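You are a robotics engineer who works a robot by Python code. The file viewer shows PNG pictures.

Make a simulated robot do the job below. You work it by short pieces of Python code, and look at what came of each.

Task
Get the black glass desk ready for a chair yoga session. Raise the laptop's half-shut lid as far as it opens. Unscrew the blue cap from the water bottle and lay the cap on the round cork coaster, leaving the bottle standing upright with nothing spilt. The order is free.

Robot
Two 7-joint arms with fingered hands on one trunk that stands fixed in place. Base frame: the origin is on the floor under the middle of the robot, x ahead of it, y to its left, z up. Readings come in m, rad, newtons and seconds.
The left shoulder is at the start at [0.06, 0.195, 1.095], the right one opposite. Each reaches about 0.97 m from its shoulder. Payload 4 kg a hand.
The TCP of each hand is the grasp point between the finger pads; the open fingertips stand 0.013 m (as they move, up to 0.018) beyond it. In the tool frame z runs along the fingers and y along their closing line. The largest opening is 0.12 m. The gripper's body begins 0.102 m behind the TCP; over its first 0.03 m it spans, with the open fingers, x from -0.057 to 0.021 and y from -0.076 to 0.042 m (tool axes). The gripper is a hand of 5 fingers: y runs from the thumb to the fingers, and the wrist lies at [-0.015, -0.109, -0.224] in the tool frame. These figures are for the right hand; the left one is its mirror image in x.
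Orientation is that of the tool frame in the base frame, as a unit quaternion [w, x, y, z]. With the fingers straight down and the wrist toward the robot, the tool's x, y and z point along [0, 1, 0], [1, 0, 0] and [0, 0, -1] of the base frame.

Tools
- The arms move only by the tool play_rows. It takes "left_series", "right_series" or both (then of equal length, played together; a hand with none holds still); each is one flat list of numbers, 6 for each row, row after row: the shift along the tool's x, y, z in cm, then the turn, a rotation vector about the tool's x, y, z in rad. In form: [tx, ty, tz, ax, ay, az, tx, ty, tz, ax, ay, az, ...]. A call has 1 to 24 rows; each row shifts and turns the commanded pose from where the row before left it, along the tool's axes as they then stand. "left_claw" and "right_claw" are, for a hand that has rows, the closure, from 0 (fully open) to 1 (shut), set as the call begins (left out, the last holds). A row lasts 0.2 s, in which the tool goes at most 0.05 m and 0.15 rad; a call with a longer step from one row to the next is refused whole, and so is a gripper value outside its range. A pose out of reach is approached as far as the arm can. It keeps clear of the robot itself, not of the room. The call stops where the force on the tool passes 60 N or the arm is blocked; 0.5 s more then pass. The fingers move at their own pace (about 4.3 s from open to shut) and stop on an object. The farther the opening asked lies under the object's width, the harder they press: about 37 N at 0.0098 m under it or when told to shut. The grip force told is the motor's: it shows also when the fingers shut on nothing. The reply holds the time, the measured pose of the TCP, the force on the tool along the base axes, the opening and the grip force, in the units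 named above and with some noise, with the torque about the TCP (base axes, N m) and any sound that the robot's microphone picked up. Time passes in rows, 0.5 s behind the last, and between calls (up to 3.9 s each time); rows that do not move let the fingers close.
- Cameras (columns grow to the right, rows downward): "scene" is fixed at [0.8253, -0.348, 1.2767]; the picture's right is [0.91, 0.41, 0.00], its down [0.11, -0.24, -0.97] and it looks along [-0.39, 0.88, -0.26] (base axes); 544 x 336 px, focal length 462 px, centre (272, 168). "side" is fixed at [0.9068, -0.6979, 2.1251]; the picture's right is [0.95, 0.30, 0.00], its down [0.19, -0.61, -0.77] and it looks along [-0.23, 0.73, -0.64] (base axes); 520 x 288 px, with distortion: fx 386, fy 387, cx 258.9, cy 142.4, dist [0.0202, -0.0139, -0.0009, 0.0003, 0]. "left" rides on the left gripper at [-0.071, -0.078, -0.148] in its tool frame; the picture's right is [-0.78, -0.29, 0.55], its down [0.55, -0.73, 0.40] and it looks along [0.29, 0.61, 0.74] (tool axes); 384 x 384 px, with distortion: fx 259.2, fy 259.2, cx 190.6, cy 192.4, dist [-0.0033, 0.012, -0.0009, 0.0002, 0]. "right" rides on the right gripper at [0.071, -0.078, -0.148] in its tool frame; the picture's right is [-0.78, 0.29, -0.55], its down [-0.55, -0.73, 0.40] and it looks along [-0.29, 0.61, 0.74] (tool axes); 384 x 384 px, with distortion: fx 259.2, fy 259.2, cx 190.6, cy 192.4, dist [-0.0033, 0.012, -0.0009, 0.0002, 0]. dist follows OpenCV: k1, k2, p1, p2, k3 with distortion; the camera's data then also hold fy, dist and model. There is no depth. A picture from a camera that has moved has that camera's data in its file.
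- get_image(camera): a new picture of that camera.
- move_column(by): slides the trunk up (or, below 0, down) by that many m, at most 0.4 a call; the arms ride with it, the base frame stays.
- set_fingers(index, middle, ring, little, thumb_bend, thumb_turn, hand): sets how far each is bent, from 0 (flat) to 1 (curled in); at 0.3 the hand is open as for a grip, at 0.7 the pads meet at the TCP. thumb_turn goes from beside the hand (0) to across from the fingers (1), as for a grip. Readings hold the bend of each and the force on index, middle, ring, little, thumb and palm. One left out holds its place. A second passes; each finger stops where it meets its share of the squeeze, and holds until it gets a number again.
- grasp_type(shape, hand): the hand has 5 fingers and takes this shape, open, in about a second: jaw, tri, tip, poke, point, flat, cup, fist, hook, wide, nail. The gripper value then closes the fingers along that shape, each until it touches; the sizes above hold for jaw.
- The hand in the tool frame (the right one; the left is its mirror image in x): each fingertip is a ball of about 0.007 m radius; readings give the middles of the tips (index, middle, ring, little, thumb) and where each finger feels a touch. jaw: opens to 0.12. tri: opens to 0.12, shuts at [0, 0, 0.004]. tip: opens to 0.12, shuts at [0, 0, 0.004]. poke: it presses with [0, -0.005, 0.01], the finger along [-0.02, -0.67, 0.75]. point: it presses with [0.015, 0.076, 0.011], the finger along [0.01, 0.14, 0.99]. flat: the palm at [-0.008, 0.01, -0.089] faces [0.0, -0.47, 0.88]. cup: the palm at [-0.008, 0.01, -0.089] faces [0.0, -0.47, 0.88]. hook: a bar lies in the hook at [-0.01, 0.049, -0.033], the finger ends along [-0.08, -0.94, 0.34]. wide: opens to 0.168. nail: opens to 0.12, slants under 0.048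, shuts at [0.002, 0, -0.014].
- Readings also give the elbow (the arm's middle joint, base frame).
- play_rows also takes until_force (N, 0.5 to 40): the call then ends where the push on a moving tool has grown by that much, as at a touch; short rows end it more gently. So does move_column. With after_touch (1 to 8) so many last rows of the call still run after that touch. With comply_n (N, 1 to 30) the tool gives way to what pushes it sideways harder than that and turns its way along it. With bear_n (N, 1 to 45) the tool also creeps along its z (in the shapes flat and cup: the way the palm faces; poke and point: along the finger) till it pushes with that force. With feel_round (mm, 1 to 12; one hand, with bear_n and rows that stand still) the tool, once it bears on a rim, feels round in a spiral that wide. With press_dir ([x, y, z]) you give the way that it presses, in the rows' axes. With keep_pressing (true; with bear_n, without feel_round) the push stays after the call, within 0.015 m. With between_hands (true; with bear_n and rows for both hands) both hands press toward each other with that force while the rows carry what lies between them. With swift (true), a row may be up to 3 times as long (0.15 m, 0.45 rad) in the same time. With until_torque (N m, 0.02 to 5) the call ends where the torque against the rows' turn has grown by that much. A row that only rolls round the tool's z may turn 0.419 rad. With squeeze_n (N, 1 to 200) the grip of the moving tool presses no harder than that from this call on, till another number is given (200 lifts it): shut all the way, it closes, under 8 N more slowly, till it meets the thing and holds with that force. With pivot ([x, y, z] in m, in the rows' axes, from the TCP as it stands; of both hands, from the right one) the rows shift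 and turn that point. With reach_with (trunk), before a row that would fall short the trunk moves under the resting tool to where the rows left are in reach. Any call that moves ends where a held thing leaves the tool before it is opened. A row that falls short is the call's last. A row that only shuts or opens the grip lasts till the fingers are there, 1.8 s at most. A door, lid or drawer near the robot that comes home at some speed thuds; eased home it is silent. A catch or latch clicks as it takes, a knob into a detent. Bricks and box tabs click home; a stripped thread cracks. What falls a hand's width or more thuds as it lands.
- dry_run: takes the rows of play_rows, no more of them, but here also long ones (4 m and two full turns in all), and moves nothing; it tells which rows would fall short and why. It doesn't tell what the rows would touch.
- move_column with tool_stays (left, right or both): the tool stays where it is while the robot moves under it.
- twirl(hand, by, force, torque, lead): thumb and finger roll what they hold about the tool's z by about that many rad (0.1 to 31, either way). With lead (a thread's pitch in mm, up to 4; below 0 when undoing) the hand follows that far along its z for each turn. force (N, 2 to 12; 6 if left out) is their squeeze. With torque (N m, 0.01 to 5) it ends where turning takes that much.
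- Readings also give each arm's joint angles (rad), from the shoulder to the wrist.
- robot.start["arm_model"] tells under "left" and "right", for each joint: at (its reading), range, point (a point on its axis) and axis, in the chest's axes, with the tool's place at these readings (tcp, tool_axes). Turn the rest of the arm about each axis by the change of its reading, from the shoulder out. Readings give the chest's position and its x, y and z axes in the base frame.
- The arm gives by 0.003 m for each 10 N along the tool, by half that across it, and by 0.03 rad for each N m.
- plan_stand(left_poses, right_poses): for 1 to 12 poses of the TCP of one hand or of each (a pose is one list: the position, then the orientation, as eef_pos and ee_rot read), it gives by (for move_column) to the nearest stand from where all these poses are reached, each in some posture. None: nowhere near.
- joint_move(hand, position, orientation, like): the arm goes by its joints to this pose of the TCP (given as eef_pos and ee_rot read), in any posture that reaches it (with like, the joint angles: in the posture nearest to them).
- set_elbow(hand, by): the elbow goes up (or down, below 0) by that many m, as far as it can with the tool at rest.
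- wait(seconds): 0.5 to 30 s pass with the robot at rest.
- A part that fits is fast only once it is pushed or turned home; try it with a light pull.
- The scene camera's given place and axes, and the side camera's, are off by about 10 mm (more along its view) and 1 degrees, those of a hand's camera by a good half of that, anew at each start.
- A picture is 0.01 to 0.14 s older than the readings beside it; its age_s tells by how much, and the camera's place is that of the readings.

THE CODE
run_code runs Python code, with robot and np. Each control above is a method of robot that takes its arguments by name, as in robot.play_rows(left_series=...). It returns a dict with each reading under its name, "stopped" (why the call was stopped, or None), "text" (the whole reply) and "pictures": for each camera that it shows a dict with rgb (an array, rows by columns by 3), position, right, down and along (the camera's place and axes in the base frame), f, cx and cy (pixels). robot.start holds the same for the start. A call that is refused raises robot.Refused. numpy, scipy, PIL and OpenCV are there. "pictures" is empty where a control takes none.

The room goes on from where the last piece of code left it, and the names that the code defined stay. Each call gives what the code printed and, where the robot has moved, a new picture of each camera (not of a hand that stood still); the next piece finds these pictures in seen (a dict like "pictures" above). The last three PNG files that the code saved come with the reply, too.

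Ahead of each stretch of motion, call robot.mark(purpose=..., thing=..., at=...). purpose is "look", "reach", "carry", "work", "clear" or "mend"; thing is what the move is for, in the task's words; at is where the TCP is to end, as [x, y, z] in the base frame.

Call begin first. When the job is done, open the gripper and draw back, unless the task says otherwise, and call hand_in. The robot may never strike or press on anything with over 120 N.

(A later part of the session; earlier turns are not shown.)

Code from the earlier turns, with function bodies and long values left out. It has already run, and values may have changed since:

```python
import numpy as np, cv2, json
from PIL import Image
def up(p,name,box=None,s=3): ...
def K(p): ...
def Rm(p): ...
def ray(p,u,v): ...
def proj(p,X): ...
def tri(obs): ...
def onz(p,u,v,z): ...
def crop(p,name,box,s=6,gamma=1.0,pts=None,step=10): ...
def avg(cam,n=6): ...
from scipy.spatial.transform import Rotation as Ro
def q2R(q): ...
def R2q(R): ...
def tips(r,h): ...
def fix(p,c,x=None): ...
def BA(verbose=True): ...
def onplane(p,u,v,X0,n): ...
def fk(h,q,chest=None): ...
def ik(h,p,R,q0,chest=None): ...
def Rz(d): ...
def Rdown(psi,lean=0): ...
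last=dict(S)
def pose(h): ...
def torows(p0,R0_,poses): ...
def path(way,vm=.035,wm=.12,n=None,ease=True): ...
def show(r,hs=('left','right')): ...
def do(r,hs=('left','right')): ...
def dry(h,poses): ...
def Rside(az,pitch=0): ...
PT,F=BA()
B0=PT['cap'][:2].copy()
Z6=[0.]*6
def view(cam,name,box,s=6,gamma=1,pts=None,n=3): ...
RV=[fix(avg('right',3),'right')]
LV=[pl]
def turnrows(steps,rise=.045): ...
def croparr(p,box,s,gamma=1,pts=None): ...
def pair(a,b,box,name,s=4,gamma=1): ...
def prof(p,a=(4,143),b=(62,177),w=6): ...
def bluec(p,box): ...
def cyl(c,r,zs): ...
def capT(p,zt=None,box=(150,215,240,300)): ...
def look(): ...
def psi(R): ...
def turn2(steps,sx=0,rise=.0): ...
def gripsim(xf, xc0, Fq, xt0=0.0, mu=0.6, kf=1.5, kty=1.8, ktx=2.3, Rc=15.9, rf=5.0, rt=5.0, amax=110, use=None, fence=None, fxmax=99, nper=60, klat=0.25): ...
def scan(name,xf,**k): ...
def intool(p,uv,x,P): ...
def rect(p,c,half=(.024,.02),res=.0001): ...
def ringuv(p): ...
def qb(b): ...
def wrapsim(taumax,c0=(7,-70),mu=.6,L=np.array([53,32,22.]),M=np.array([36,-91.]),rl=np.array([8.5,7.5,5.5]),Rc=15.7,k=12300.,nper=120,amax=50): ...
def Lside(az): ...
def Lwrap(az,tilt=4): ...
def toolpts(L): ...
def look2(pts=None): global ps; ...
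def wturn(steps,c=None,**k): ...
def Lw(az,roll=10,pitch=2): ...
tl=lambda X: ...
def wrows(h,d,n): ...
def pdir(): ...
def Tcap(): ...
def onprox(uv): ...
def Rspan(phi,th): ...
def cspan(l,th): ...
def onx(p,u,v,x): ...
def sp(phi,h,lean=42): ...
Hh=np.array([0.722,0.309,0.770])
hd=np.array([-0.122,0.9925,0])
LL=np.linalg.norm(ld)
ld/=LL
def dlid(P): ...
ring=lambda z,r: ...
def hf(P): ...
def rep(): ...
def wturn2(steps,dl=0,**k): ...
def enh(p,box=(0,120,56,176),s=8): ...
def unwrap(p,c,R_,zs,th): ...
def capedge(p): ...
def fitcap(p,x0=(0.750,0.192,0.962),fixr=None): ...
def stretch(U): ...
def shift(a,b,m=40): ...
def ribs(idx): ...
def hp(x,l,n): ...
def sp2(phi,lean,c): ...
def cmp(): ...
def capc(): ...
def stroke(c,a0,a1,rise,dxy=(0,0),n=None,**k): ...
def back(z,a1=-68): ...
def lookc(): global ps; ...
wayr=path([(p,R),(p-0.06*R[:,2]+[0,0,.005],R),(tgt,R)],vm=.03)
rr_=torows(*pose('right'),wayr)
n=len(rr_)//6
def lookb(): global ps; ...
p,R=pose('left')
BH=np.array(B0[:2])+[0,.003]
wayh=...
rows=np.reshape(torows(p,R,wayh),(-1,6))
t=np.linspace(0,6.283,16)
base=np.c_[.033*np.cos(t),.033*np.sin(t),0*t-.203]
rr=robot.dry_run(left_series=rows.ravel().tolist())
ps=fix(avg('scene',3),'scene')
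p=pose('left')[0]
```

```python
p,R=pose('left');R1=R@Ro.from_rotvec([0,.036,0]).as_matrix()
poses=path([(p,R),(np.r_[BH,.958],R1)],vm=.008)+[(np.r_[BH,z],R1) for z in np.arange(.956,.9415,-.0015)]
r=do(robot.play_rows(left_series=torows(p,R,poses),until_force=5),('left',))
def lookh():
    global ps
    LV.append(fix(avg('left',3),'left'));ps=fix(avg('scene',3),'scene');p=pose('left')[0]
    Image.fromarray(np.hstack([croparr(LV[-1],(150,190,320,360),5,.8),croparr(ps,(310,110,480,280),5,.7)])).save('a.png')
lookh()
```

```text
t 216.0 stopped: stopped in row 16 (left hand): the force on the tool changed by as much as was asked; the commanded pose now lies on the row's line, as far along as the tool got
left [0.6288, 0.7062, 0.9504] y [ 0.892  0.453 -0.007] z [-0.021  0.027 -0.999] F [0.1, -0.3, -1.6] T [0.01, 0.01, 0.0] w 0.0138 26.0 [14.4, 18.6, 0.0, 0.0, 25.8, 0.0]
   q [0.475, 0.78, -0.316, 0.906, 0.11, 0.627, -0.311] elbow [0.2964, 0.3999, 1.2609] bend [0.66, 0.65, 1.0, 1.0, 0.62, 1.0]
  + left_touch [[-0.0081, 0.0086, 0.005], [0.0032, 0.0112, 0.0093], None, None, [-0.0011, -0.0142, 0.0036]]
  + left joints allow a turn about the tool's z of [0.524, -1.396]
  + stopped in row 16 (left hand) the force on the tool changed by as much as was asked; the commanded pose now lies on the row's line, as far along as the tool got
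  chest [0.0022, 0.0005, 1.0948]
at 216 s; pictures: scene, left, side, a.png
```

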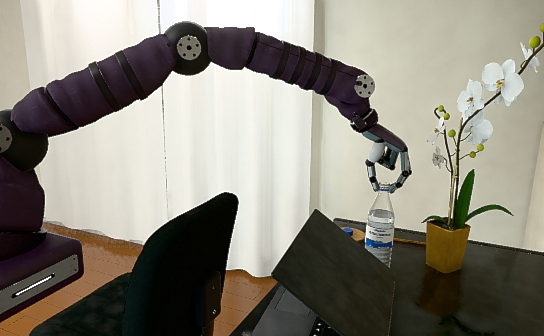

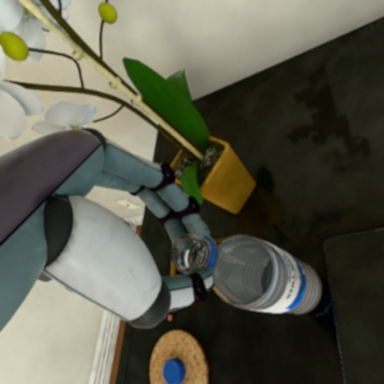

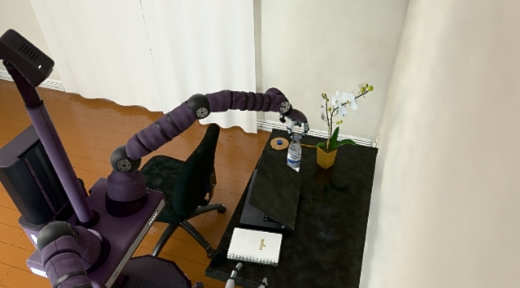

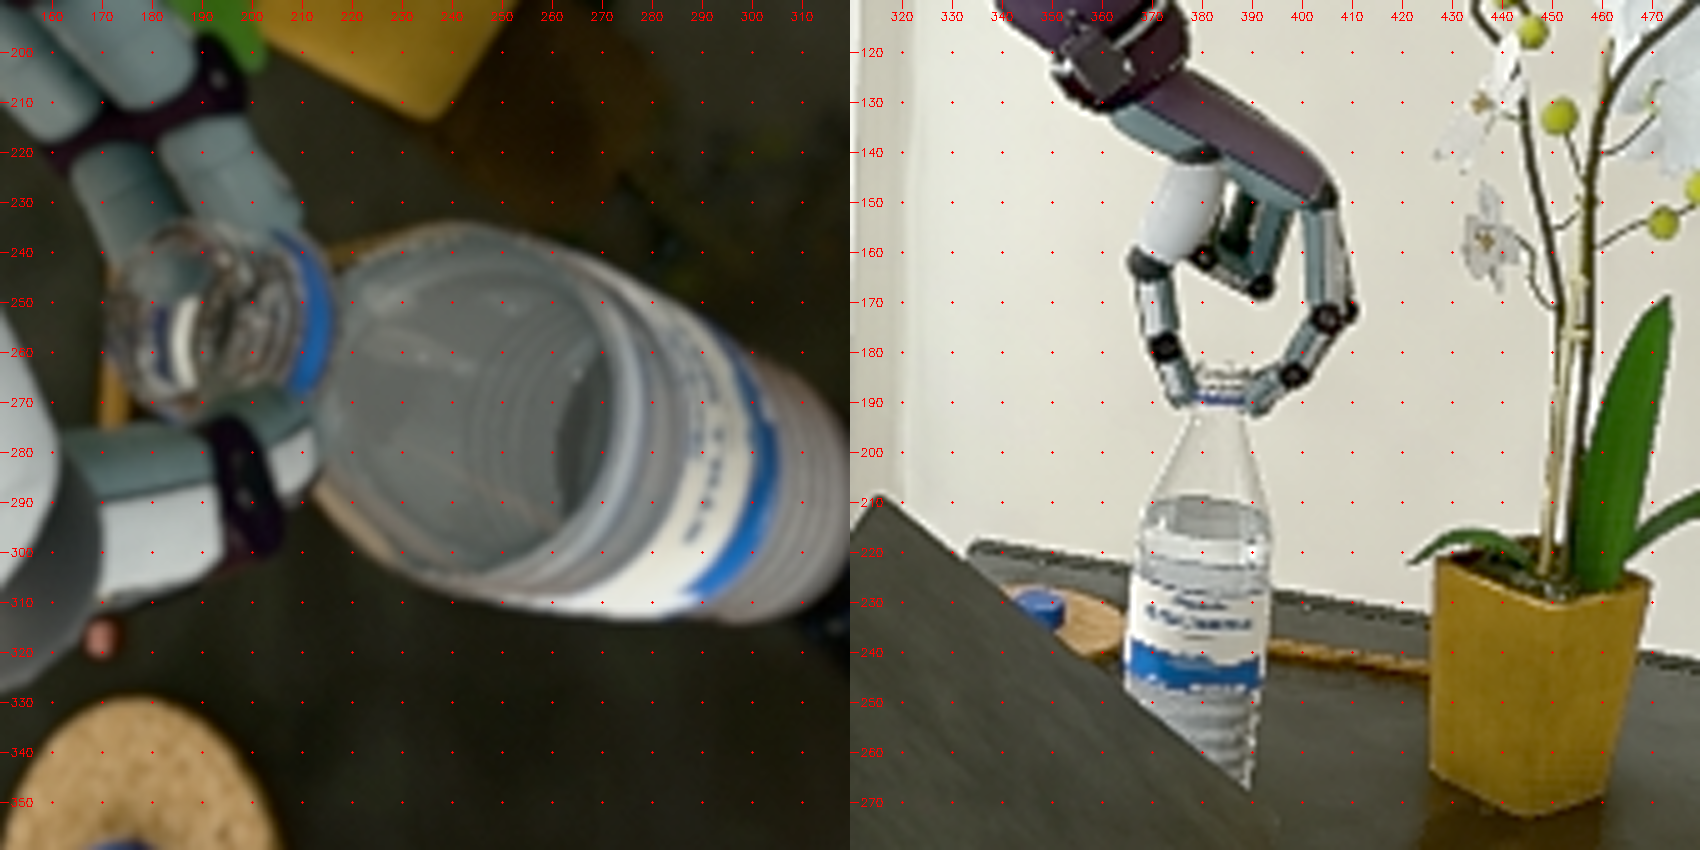

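```python
p,R=pose('left');nk=toolpts([0,-.002,.005]);t=np.linspace(0,6.283,30)
def cyl(c,zs=((.75,.031),(.80,.0325),(.855,.0325),(.944,.0152))): return np.vstack([np.c_[c[0]+q*np.cos(t),c[1]+q*np.sin(t),0*t+z] for z,q in zs])
pside=fix(avg('side',6),'side')
Image.fromarray(np.hstack([croparr(LV[-1],(160,210,340,340),5,.8,proj(LV[-1],cyl(nk))),croparr(LV[-4],(160,210,340,340),5,.8,proj(LV[-4],cyl([.748,.1895])))])).save('a.png')
Image.fromarray(np.hstack([croparr(pside,(270,120,320,180),10,.8),croparr(F['side'],(270,120,320,180),10,.8),croparr(F['scene'],(340,160,420,280),5,.7)])).save('b.png')
```

```text
at 216 s; pictures: a.png, b.png
```

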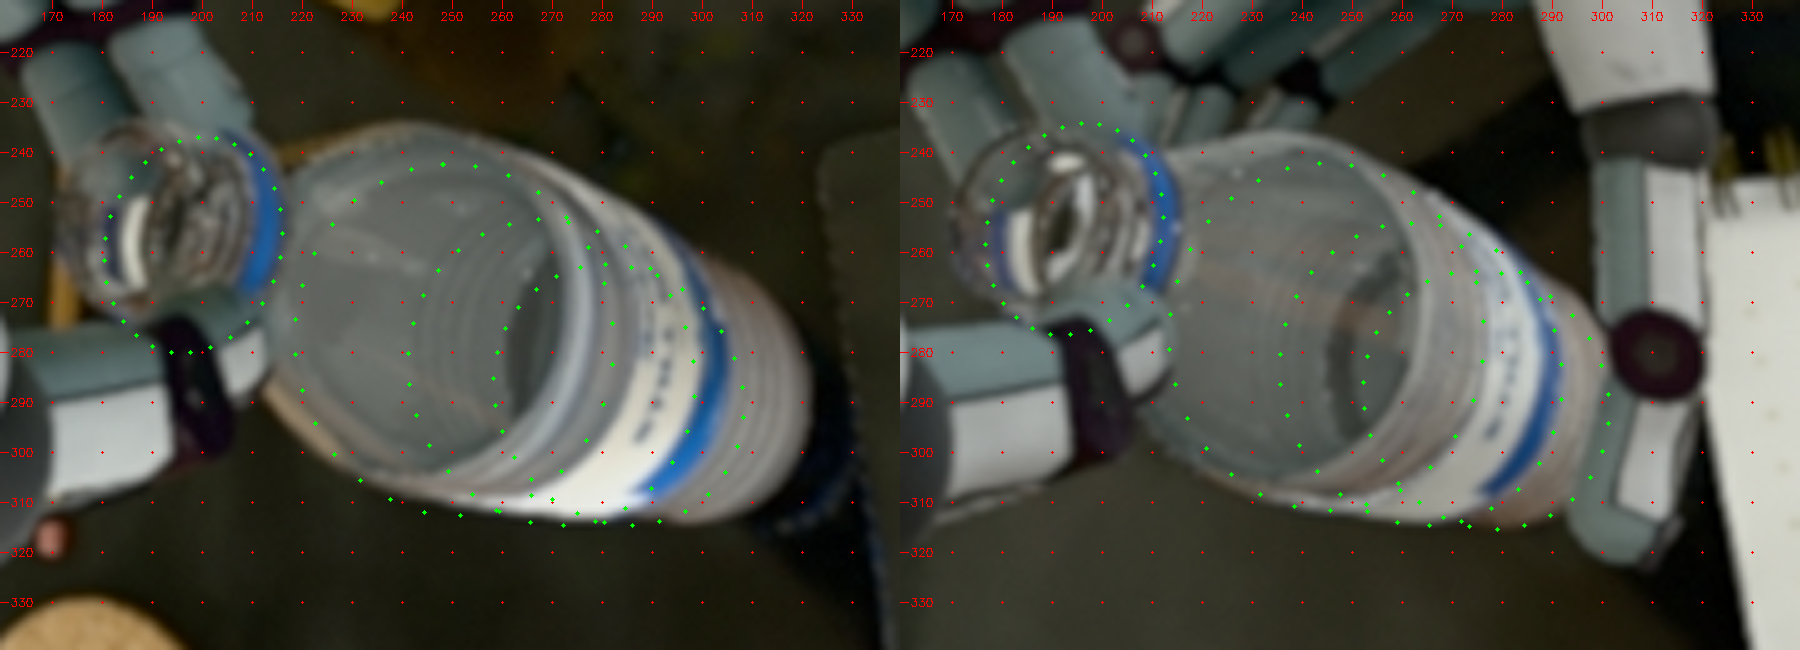

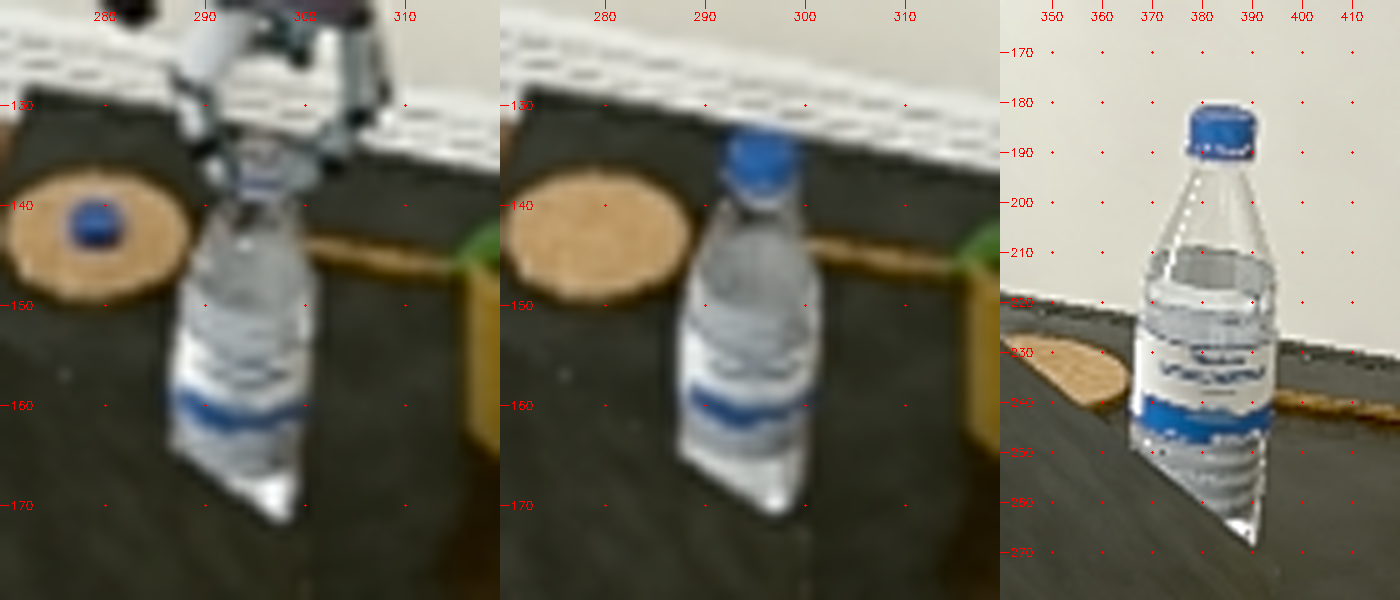

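```python
r=do(robot.play_rows(left_series=wrows('left',[0,-.001,-.0012],1)+wrows('left',[.0022,-.0125,-.0013],4)),('left',))
lookh();nk=toolpts([0,-.002,.005])
Image.fromarray(croparr(LV[-1],(160,210,340,340),5,.8,proj(LV[-1],cyl(nk)))).save('b.png')
```

```text
t 217.5 stopped: None
left [0.6308, 0.6929, 0.9483] y [ 0.892  0.451 -0.002] z [-0.017  0.029 -0.999] F [0.0, -0.4, 1.4] T [0.05, -0.07, -0.03] w 0.0141 26.4 [14.1, 20.3, 0.0, 0.0, 26.6, 0.0]
   q [0.435, 0.754, -0.342, 0.977, 0.108, 0.581, -0.295] elbow [0.2965, 0.3924, 1.2705] bend [0.66, 0.65, 1.0, 1.0, 0.62, 1.0]
  + left_touch [[-0.0076, 0.0092, 0.0056], [0.0024, 0.0112, 0.0094], None, None, [-0.0013, -0.0139, 0.0047]]
  + left joints allow a turn about the tool's z of [0.524, -1.396]
  chest [0.002, 0.0002, 1.0949]
at 217 s; pictures: scene, left, side, a.png, b.png
```

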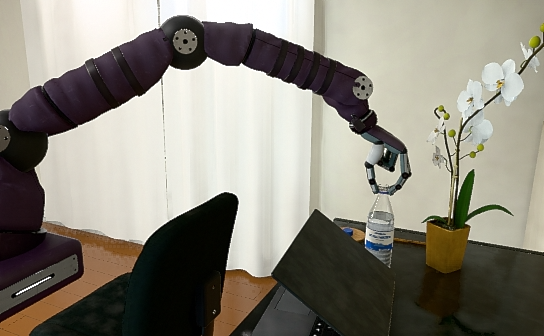

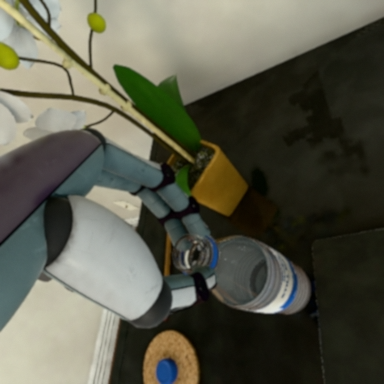

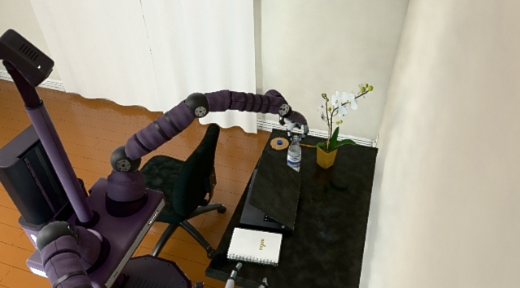

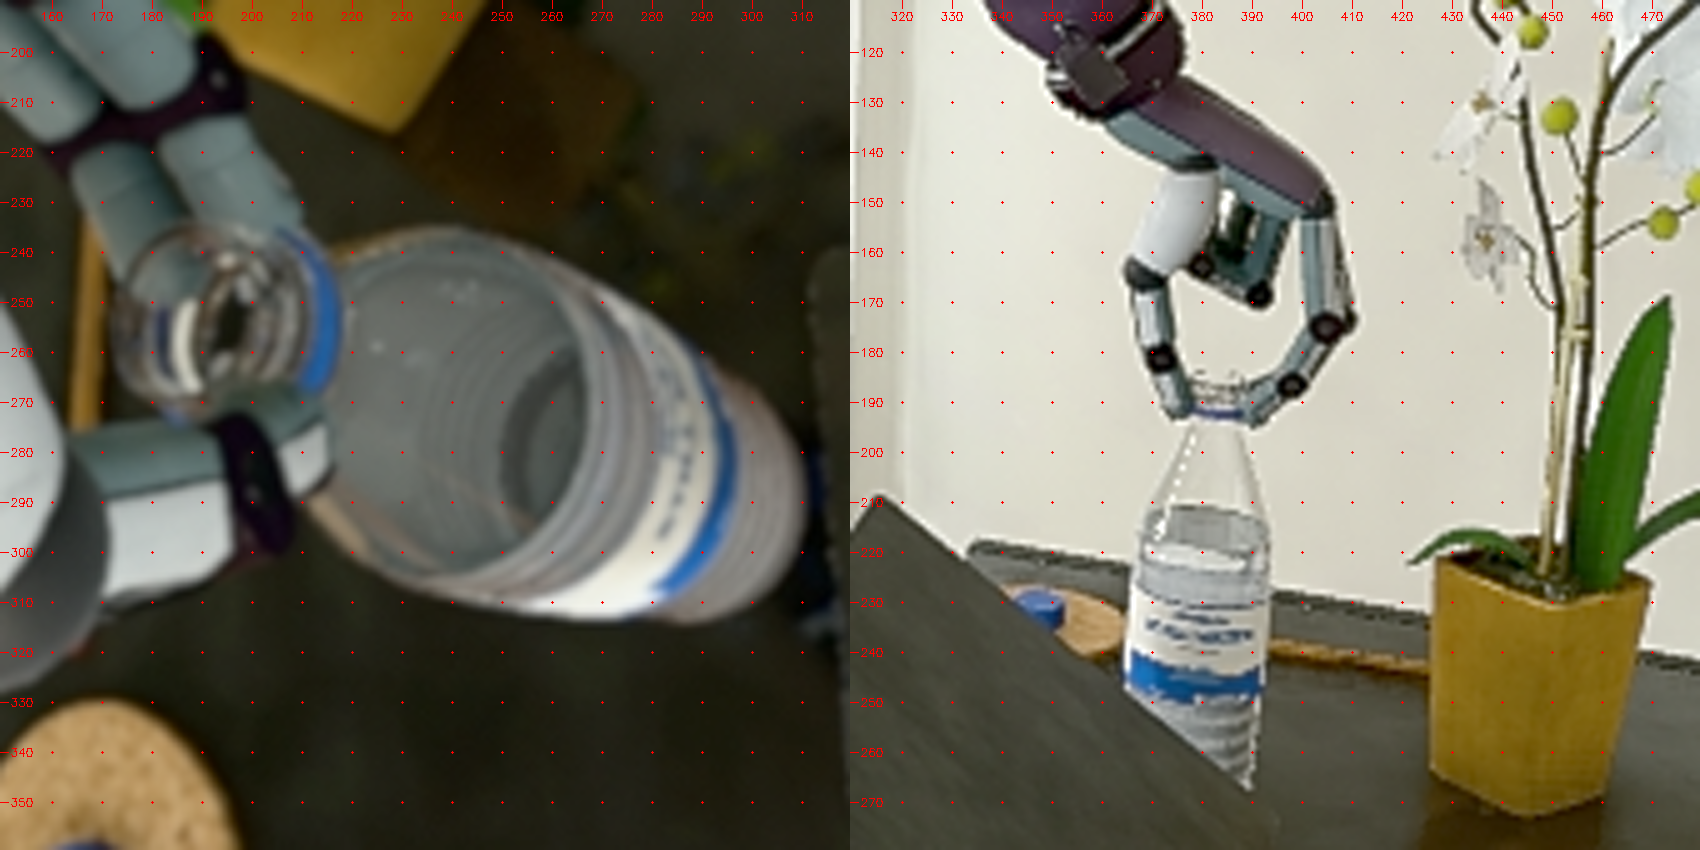

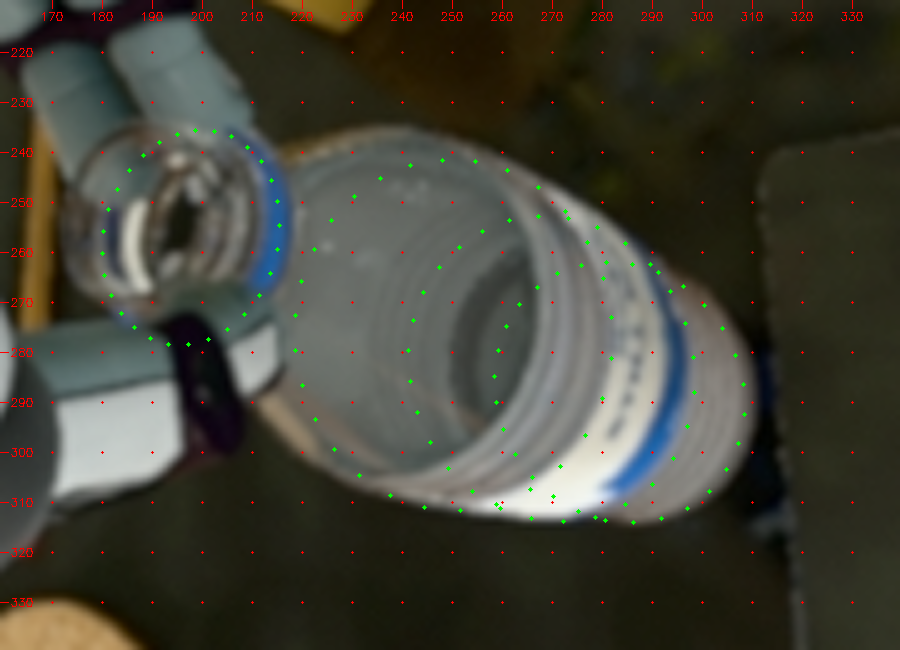

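```python
ln=np.cross(hd,ld);ln*=np.sign(ln[2])
E1=onplane(LV[-1],312,255,Hh,ln);E2=onplane(LV[-1],319,330,Hh,ln);print(E1,E2,(E1-Hh)@hd,(E2-Hh)@hd,(nk-Hh)@hd-.033)
robot.mark(purpose='clear',thing='water bottle',at=[nk[0],nk[1],1.0])
r=do(robot.play_rows(left_series=Z6*8,left_claw=0.42),('left',))
print(last['left_fingertips'])
lookh()
```

```text
[0.6608 0.647  0.7837] [0.5877 0.6373 0.8352] 0.34289139961110915 0.3422219851739788 0.3586254073990601
t 220.6 stopped: None
left [0.6312, 0.6938, 0.9481] y [ 0.892  0.453 -0.005] z [-0.019  0.026 -0.999] F [0.2, 0.4, 0.0] T [0.0, -0.01, 0.03] w 0.0699 0.1 [0.1, 0.1, 0.0, 0.0, 0.1, 0.1]
   q [0.436, 0.757, -0.34, 0.972, 0.108, 0.586, -0.293] elbow [0.2955, 0.391, 1.2695] bend [0.46, 0.47, 0.95, 0.96, 0.47, 1.0]
  + left_mean force [-0.02, -0.19, 0.4]
  + right_mean force [-0.13, -0.01, 0.04]
  + left joints allow a turn about the tool's z of [0.524, -1.396]
  chest [0.0021, 0.0003, 1.0948]
[[-0.008, 0.0422, 0.005], [0.0084, 0.0417, 0.0033], [0.0238, -0.01, -0.0655], [0.0364, -0.0107, -0.0744], [0.0004, -0.0433, 0.0049]]
at 221 s; pictures: scene, left, side, a.png
```

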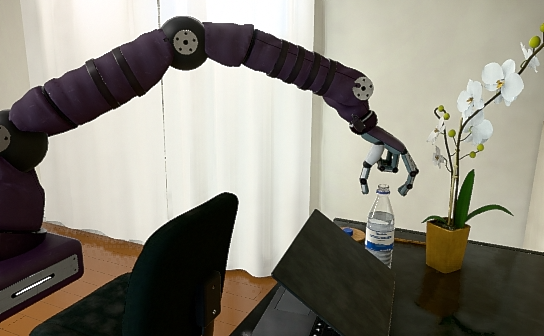

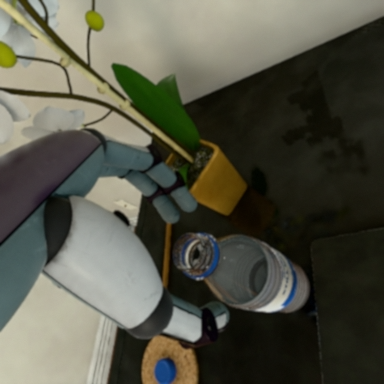

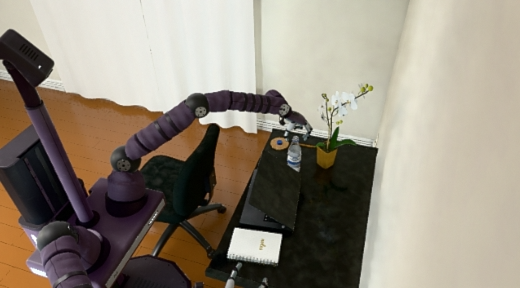

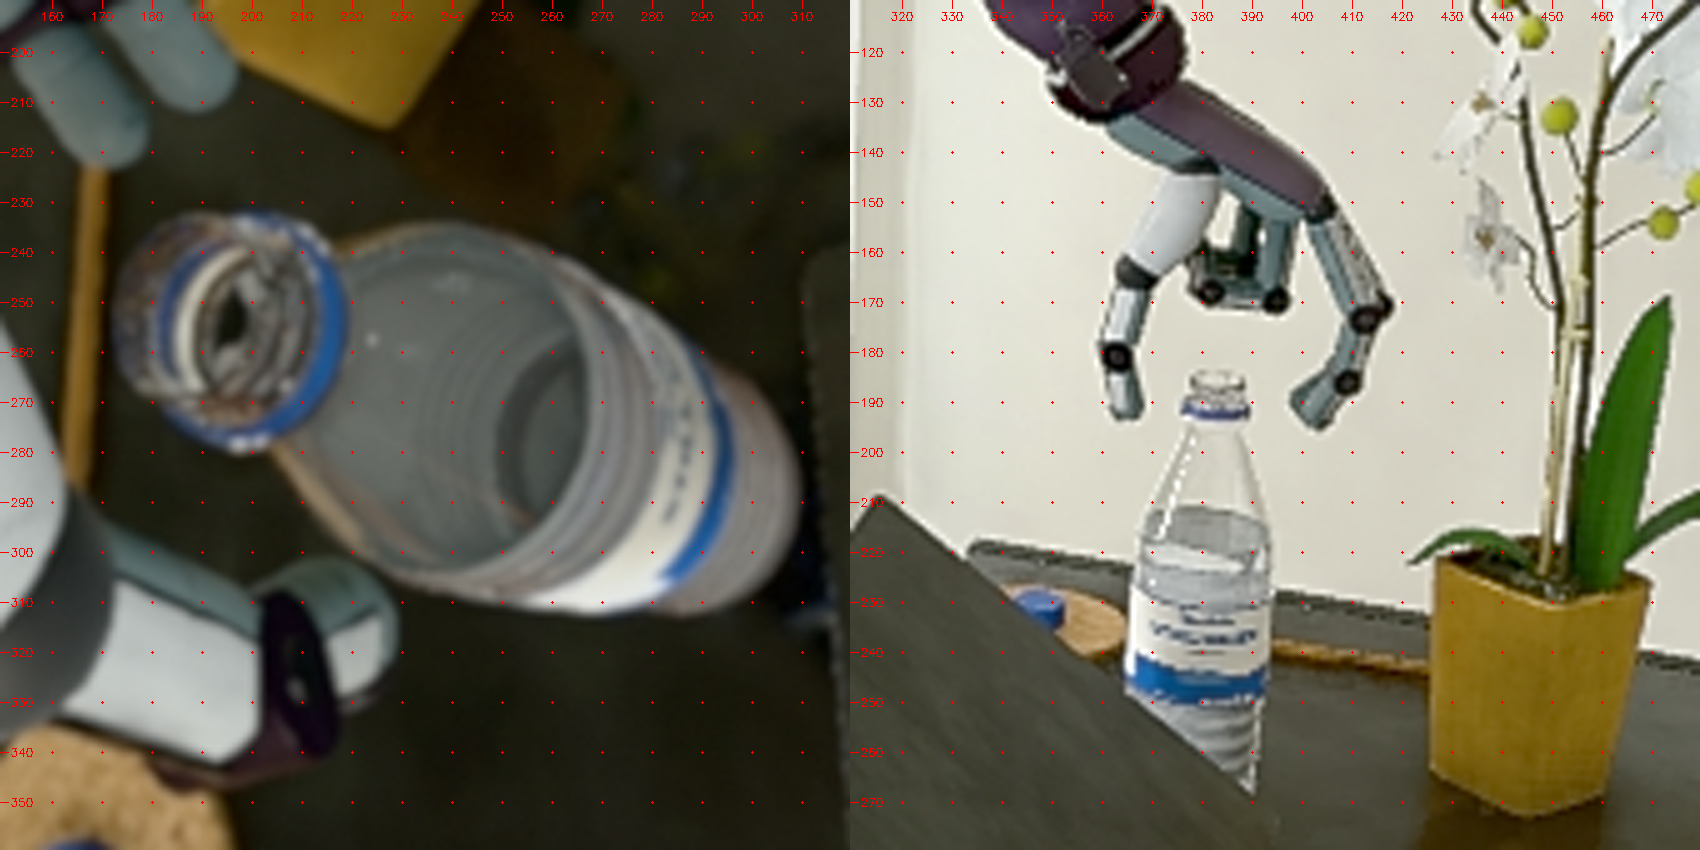

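```python
fw=np.array([hd[1],-hd[0],0]);UP=np.array([0,0,1.]);Hm=Hh+0.17*hd
dL=lambda a:-np.cos(np.radians(a))*fw+np.sin(np.radians(a))*UP
nL=lambda a:np.sin(np.radians(a))*fw+np.cos(np.radians(a))*UP
tF=np.array([0.0108,0.129,-0.021])
def lp(a,rad,ps_,lean,off=.011):
    R=Rdown(ps_,lean);return (Hm+rad*dL(a)-off*nL(a)-R@tF,R)
q0=np.array(last['left_joint angles']);ch=last['chest position']
for ps_ in (-15,7,25):
  for lean in (14,20):
    q=q0.copy();ok=0
    W_=path([pose('left'),(np.array([.62,.685,1.01]),Rdown(27)),lp(35,.27,ps_,lean,.016)],vm=.02)
    for P_ in W_: q,e=ik('left',*P_,q,ch);ok=max(ok,e)
    pts=fk('left',q,ch)[2];print(ps_,lean,round(ok,4),q.round(2),'elbow',pts[3].round(2),'wrist',(P_[0]+P_[1]@[.015,-.109,-.224]).round(3),'tcp',P_[0].round(3))
print(np.degrees(np.arcsin(ld[2])),LL)
print({k:np.round(v,3) for k,v in PT.items()})
```

```text
-15 14 0.0 [ 1.17  0.23  0.08  2.1   1.23  0.75 -2.45] elbow [0.11 0.41 1.37] wrist [0.203 0.526 1.051] tcp [0.354 0.47  0.86 ]
-15 20 0.0 [ 1.29  0.32  0.14  2.09  1.32  0.84 -2.6 ] elbow [0.11 0.43 1.35] wrist [0.191 0.53  1.021] tcp [0.36  0.469 0.848]
7 14 0.0001 [ 1.05  0.14 -0.07  2.41  1.91  0.65 -2.88] elbow [0.1  0.38 1.39] wrist [0.194 0.42  1.051] tcp [0.355 0.424 0.86 ]
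7 20 0.0003 [ 0.92  0.25 -0.29  2.42  1.98  0.87 -3.  ] elbow [0.13 0.41 1.37] wrist [0.181 0.418 1.021] tcp [0.361 0.425 0.848]
25 14 0.0136 [ 2.13  1.38  1.79  2.57  0.85 -1.13 -2.14] elbow [-0.09  0.51  1.06] wrist [0.217 0.335 1.051] tcp [0.368 0.389 0.86 ]
25 20 0.0241 [ 2.2   1.83  1.79  2.57  0.72 -1.19 -2.53] elbow [-0.11  0.45  0.91] wrist [0.205 0.33  1.021] tcp [0.374 0.392 0.848]
34.943230379898296 0.23046120030030823
{'lidR': array([0.534, 0.29 , 0.902]), 'lidL': array([0.493, 0.625, 0.901]), 'hingeR': array([0.722, 0.309, 0.77 ]), 'baseR': array([0.49 , 0.281, 0.763]), 'nbFL': array([0.686, 0.278, 0.765]), 'nbFR': array([0.709, 0.14 , 0.762]), 'nbNR': array([0.5  , 0.109, 0.756]), 'dFR': array([1.023, 0.032, 0.75 ]), 'dNR': array([0.441, 0.028, 0.743]), 'dNL': array([0.438, 0.975, 0.749]), 'F1': array([0.843, 0.691, 1.199]), 'F2': array([0.79 , 0.733, 1.159]), 'b1': array([0.89 , 0.672, 1.281]), 'b2': array([0.726, 0.82 , 1.128]), 'b3': array([0.742, 0.81 , 1.112]), 'b4': array([0.759, 0.794, 1.076]), 'b5': array([0.809, 0.749, 1.04 ]), 'b6': array([0.823, 0.736, 1.06 ]), 'F3': array([0.723, 0.804, 1.078]), 'F4': array([0.733, 0.807, 1.011]), 'leaf1': array([0.815, 0.775, 1.002]), 'leaf2': array([0.91 , 0.784, 0.902]), 'leaf3': array([0.716, 0.775, 0.853]), 'cap': array([0.631, 0.704, 0.953]), 'potB': array([0.784, 0.74 , 0.747]), 'tpNR': array([0.491, 0.402, 0.761]), 'tpFR': array([0.558, 0.41 , 0.761]), 'coaster': array([0.511, 0.849, 0.761])}
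at 221 s; pictures: none, as the robot has not moved
```

```python
def ori(a): return np.interp(a,[35,60,110,180],[-22,-18,7,12]),np.interp(a,[35,60,110,150,180],[18,16,12,6,-5])
def LP(a,rad=.208,off=.011): return lp(a,rad,*ori(a),off)
p,R=pose('left')
pre=LP(35,.275,.022)
waya=path([(p,R),(p+[-.003,-.003,.05],Rdown(27)),(np.array([.56,.635,1.02]),Rdown(15,3)),(np.array([.41,.53,.97]),Rdown(-13,13)),pre],vm=.035,wm=.11)
rows=np.reshape(torows(p,R,waya),(-1,6));print(len(waya),np.linalg.norm(rows[:,:3],axis=1).max(),np.linalg.norm(rows[:,3:],axis=1).max(),pre[0])
T_=np.array(last['left_fingertips']);bt=np.array([nk[0],nk[1],.96])
print(np.round([dlid(q+T_@Q.T).min() for q,Q in waya],3))
def dbot(P):
    P=np.atleast_2d(P);return np.hypot(np.maximum(np.linalg.norm(P[:,:2]-bt[:2],axis=1)-np.interp(P[:,2],[.88,.93],[.033,.016]),0),np.maximum(P[:,2]-.96,0))
print(np.round([dbot(q+T_@Q.T).min() for q,Q in waya],3))
dry('left',waya[1::2]+[pre,LP(35,.208,.02)]+[LP(a) for a in (50,65,80,95,110,125,140,155,170)])
```

```text
16 4.0757518526203524 0.09205477790059073 [0.3534 0.4822 0.8499]
[0.112 0.13  0.138 0.127 0.115 0.108 0.106 0.106 0.095 0.091 0.091 0.091 0.094 0.105 0.117 0.124]
[0.025 0.035 0.045 0.052 0.064 0.085 0.112 0.143 0.174 0.204 0.229 0.251 0.271 0.277 0.282 0.287]
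every row is in reach
left fingertips at the last pose, as now bent (base frame): [[0.821, 0.467, 0.791], [0.817, 0.485, 0.792], [0.765, 0.489, 0.864], [0.762, 0.502, 0.872], [0.736, 0.459, 0.794]]
at 221 s; pictures: scene, side
```

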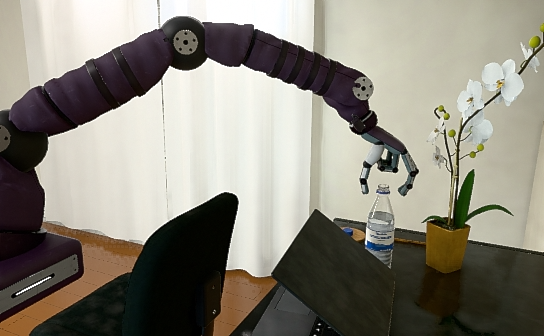

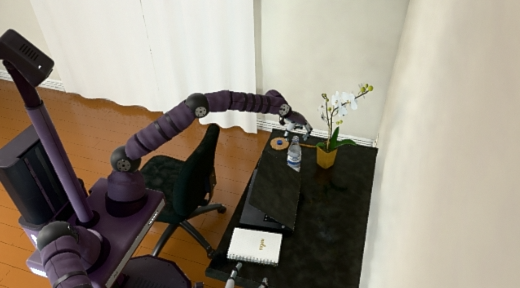

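```python
waya=path([(p,R),(p+[-.003,-.003,.05],Rdown(27)),(np.array([.56,.635,1.02]),Rdown(15,3)),(np.array([.385,.51,.94]),Rdown(-18,15))],vm=.035,wm=.11)
robot.mark(purpose='reach',thing="laptop's lid",at=LP(35,.208,.02)[0].tolist())
r=do(robot.play_rows(left_series=torows(p,R,waya)),('left',))
r=do(robot.grasp_type(shape='flat',hand='left'),('left',))
print(last['left_fingertips'])
def lookl(box=(170,120,470,336)):
    global ps,pside
    ps=fix(avg('scene',4),'scene');pside=fix(avg('side',4),'side')
    Image.fromarray(croparr(ps,box,5,.55,proj(ps,tips(last,'left')))).save('a.png')
lookl((60,80,360,336))
```

```text
t 223.7 stopped: None
left [0.3851, 0.5105, 0.939] y [ 0.919 -0.299  0.256] z [ 0.245 -0.074 -0.967] F [0.6, 0.2, -0.5] T [-0.01, 0.03, 0.0] w 0.0699 0.0 [0.1, 0.1, 0.0, 0.0, 0.0, 0.0]
   q [0.967, 0.126, -0.052, 1.943, 1.023, 0.864, -2.112] elbow [0.1041, 0.3773, 1.3948] bend [0.46, 0.47, 0.95, 0.96, 0.47, 1.0]
  + left joints allow a turn about the tool's z of [3.142, -1.047]
  chest [0.0029, 0.0014, 1.0954]
t 224.6 stopped: None
left [0.3851, 0.5108, 0.9391] y [ 0.92  -0.299  0.255] z [ 0.244 -0.075 -0.967] F [-0.1, -0.3, 0.4] T [0.02, 0.0, -0.02] w 0.1142 0.0 [0.0, 0.0, 0.0, 0.0, 0.0, 0.1]
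   q [0.965, 0.126, -0.052, 1.941, 1.021, 0.866, -2.107] elbow [0.1041, 0.3773, 1.3948] bend [0.04, 0.03, 0.03, 0.11, 0.33, 0.04]
  chest [0.0029, 0.0013, 1.0954]
[[-0.0116, 0.1119, -0.021], [0.0113, 0.1217, -0.0137], [0.0325, 0.114, -0.0195], [0.0572, 0.0857, -0.0302], [-0.0536, 0.0738, -0.0527]]
at 225 s; pictures: scene, left, side, a.png
```

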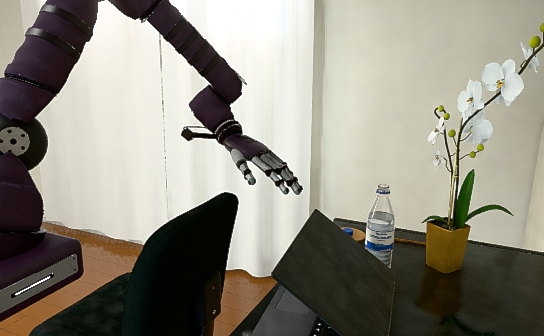

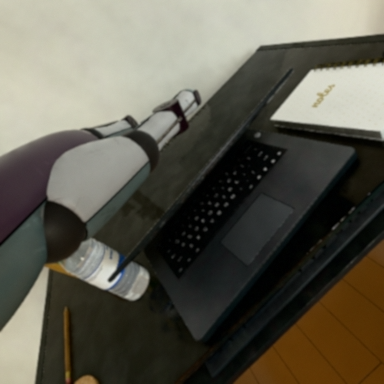

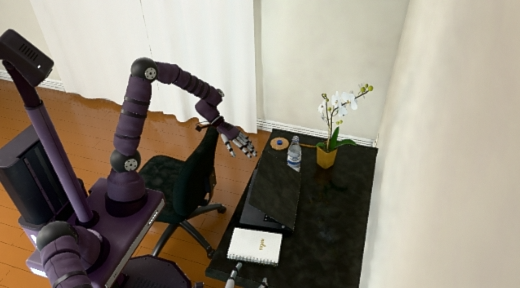

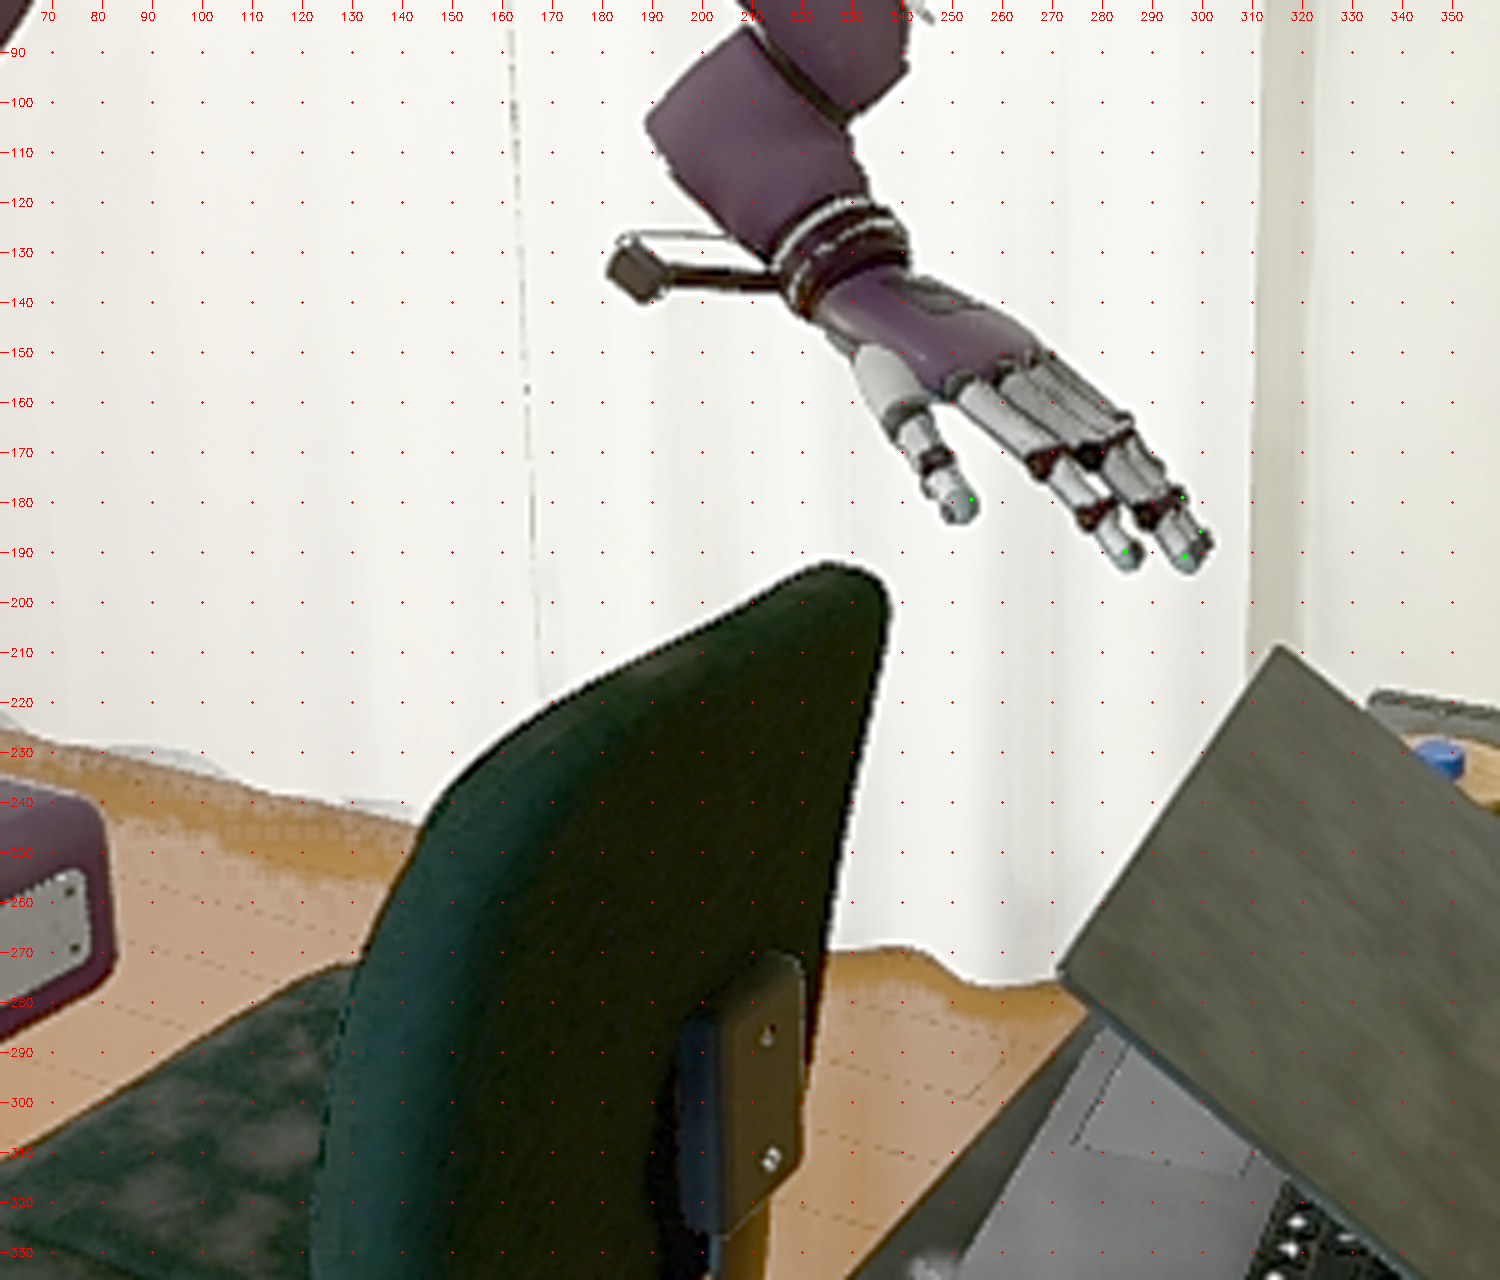

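```python
tF=np.array([0.011,0.126,-0.018])
T_=np.array([[-.0116,.116,-.025],tF,[.0325,.118,-.0235],[.057,.09,-.034],[-.054,.074,-.053]])
p,R=pose('left')
wayi=path([(p,R),LP(35,.275,0.0),LP(35,.255,.024),LP(35,.208,.024)],vm=.02)
print(len(wayi),np.round([dlid(q+T_@Q.T).min() for q,Q in wayi],3))
r=do(robot.play_rows(left_series=torows(p,R,wayi)),('left',))
print(last['left_fingertips'])
def lidco(P,a=35): P=np.atleast_2d(P)-Hm;return np.round(np.c_[P@hd,P@dL(a),P@nL(a)],4)
print(lidco(tips(last,'left')))
lookl((160,120,420,336))
```

```text
10 [0.083 0.075 0.063 0.053 0.043 0.033 0.03  0.026 0.023 0.02 ]
t 227.4 stopped: None
left [0.4073, 0.4875, 0.8146] y [ 0.883 -0.354  0.309] z [ 0.286 -0.117 -0.951] F [0.0, 0.3, 0.4] T [-0.01, -0.05, 0.03] w 0.0002 0.0 [0.1, 0.0, 0.0, 0.1, 0.1, 0.0]
   q [1.028, 0.469, -0.033, 1.88, 1.243, 0.86, -2.506] elbow [0.1574, 0.4524, 1.3175] bend [0.0, 0.0, 0.0, 0.0, 0.32, 0.0]
  + left joints allow a turn about the tool's z of [3.142, -1.396]
  chest [0.003, 0.0015, 1.0953]
[[-0.0117, 0.1173, -0.0257], [0.0109, 0.1275, -0.0194], [0.0331, 0.1197, -0.0246], [0.0556, 0.0942, -0.0405], [-0.0457, 0.0763, -0.0531]]
[[-0.0147  0.2287 -0.0316]
 [-0.0005  0.2098 -0.0218]
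 [ 0.0233  0.2089 -0.0182]
 [ 0.0571  0.225  -0.0207]
 [-0.0215  0.2839 -0.0538]]
at 227 s; pictures: scene, left, side, a.png
```

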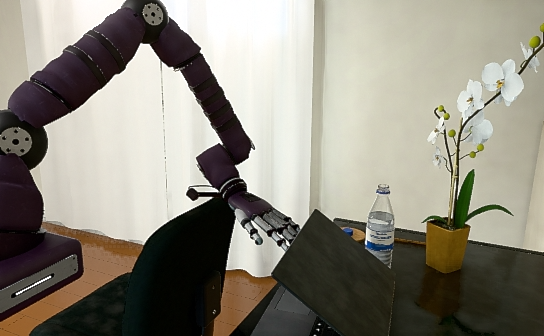

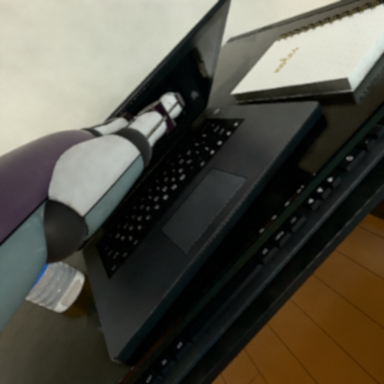

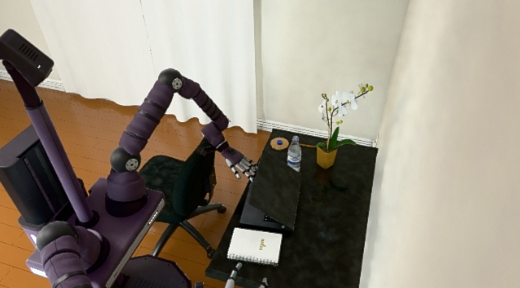

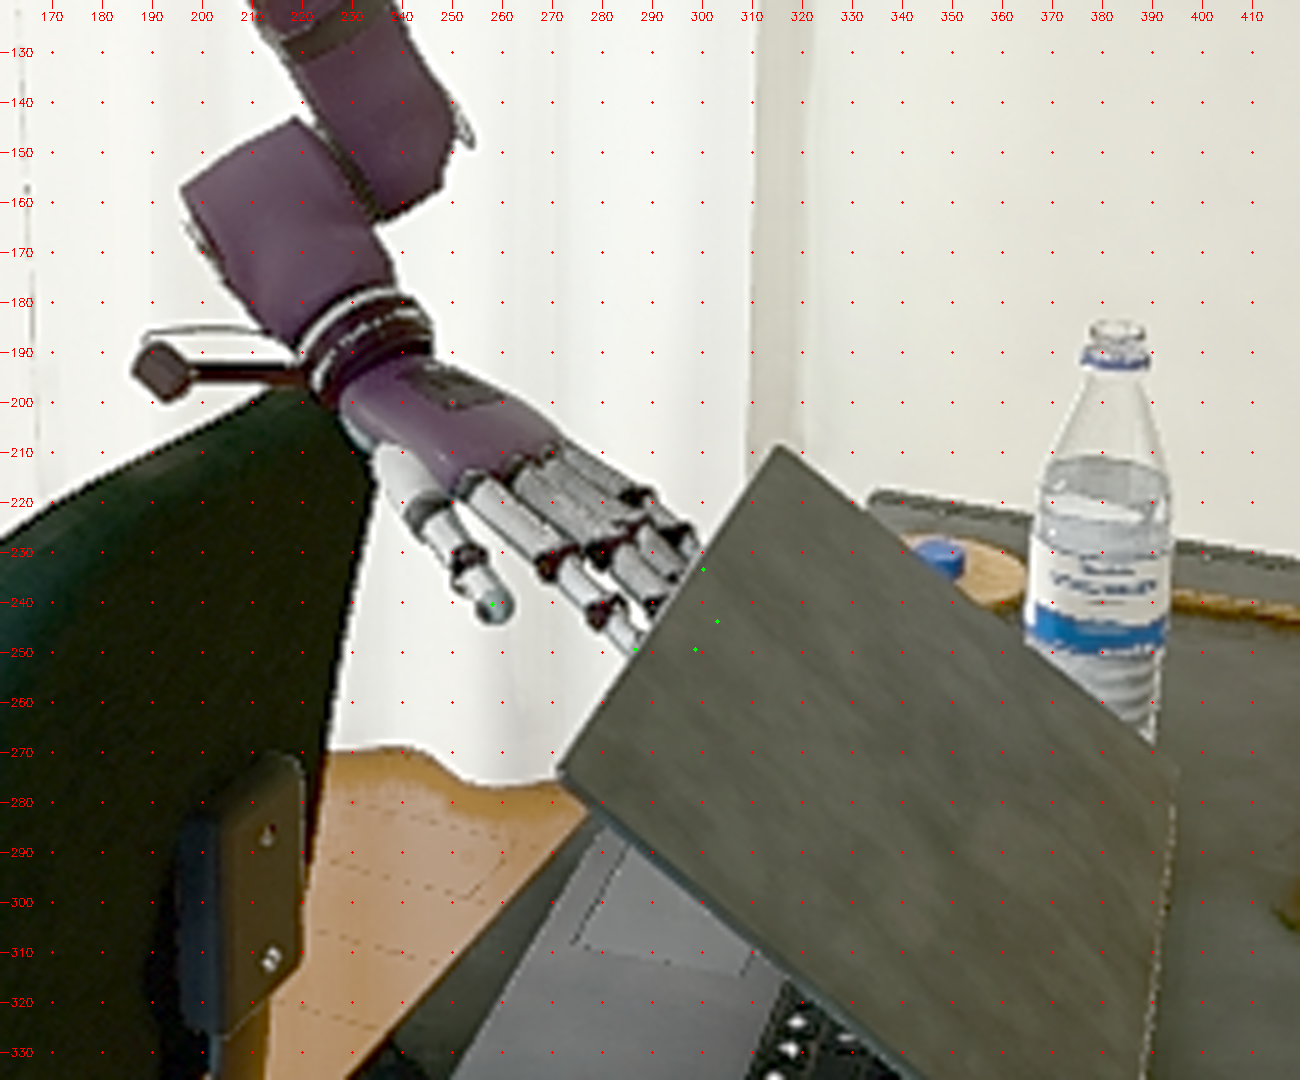

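```python
ps0=ps;pside0=pside
robot.mark(purpose='work',thing="laptop's lid",at=LP(130)[0].tolist())
r=do(robot.play_rows(left_series=torows(*pose('left'),[LP(a) for a in (33,35,37.5,41,45,49,53,56,58)])),('left',))
print(lidco(tips(last,'left'),58),np.array(last['left_wrist_force'])@nL(58))
lookl((200,120,480,336))
```

```text
t 229.7 stopped: None
left [0.4695, 0.4879, 0.8874] y [ 0.91  -0.306  0.279] z [ 0.265 -0.087 -0.96 ] F [-2.3, -0.1, -2.6] T [-0.02, 0.19, 0.01] w 0.0002 0.1 [0.0, 0.0, 3.3, 0.0, 0.0, 0.0]
   q [0.859, 0.328, -0.017, 1.845, 1.152, 0.73, -2.18] elbow [0.1558, 0.4115, 1.3572] bend [0.0, 0.0, 0.0, 0.0, 0.32, 0.0]
  + left_touch [None, None, [0.0372, 0.1267, -0.0247], None, None]
  + left joints allow a turn about the tool's z of [3.142, -1.222]
  chest [0.003, 0.0015, 1.0954]
[[-0.0178  0.2218 -0.025 ]
 [-0.0026  0.2091 -0.0081]
 [ 0.0215  0.21   -0.0068]
 [ 0.0543  0.2256 -0.0164]
 [-0.0282  0.2646 -0.0656]] -3.3240180652805225
at 230 s; pictures: scene, left, side, a.png
```

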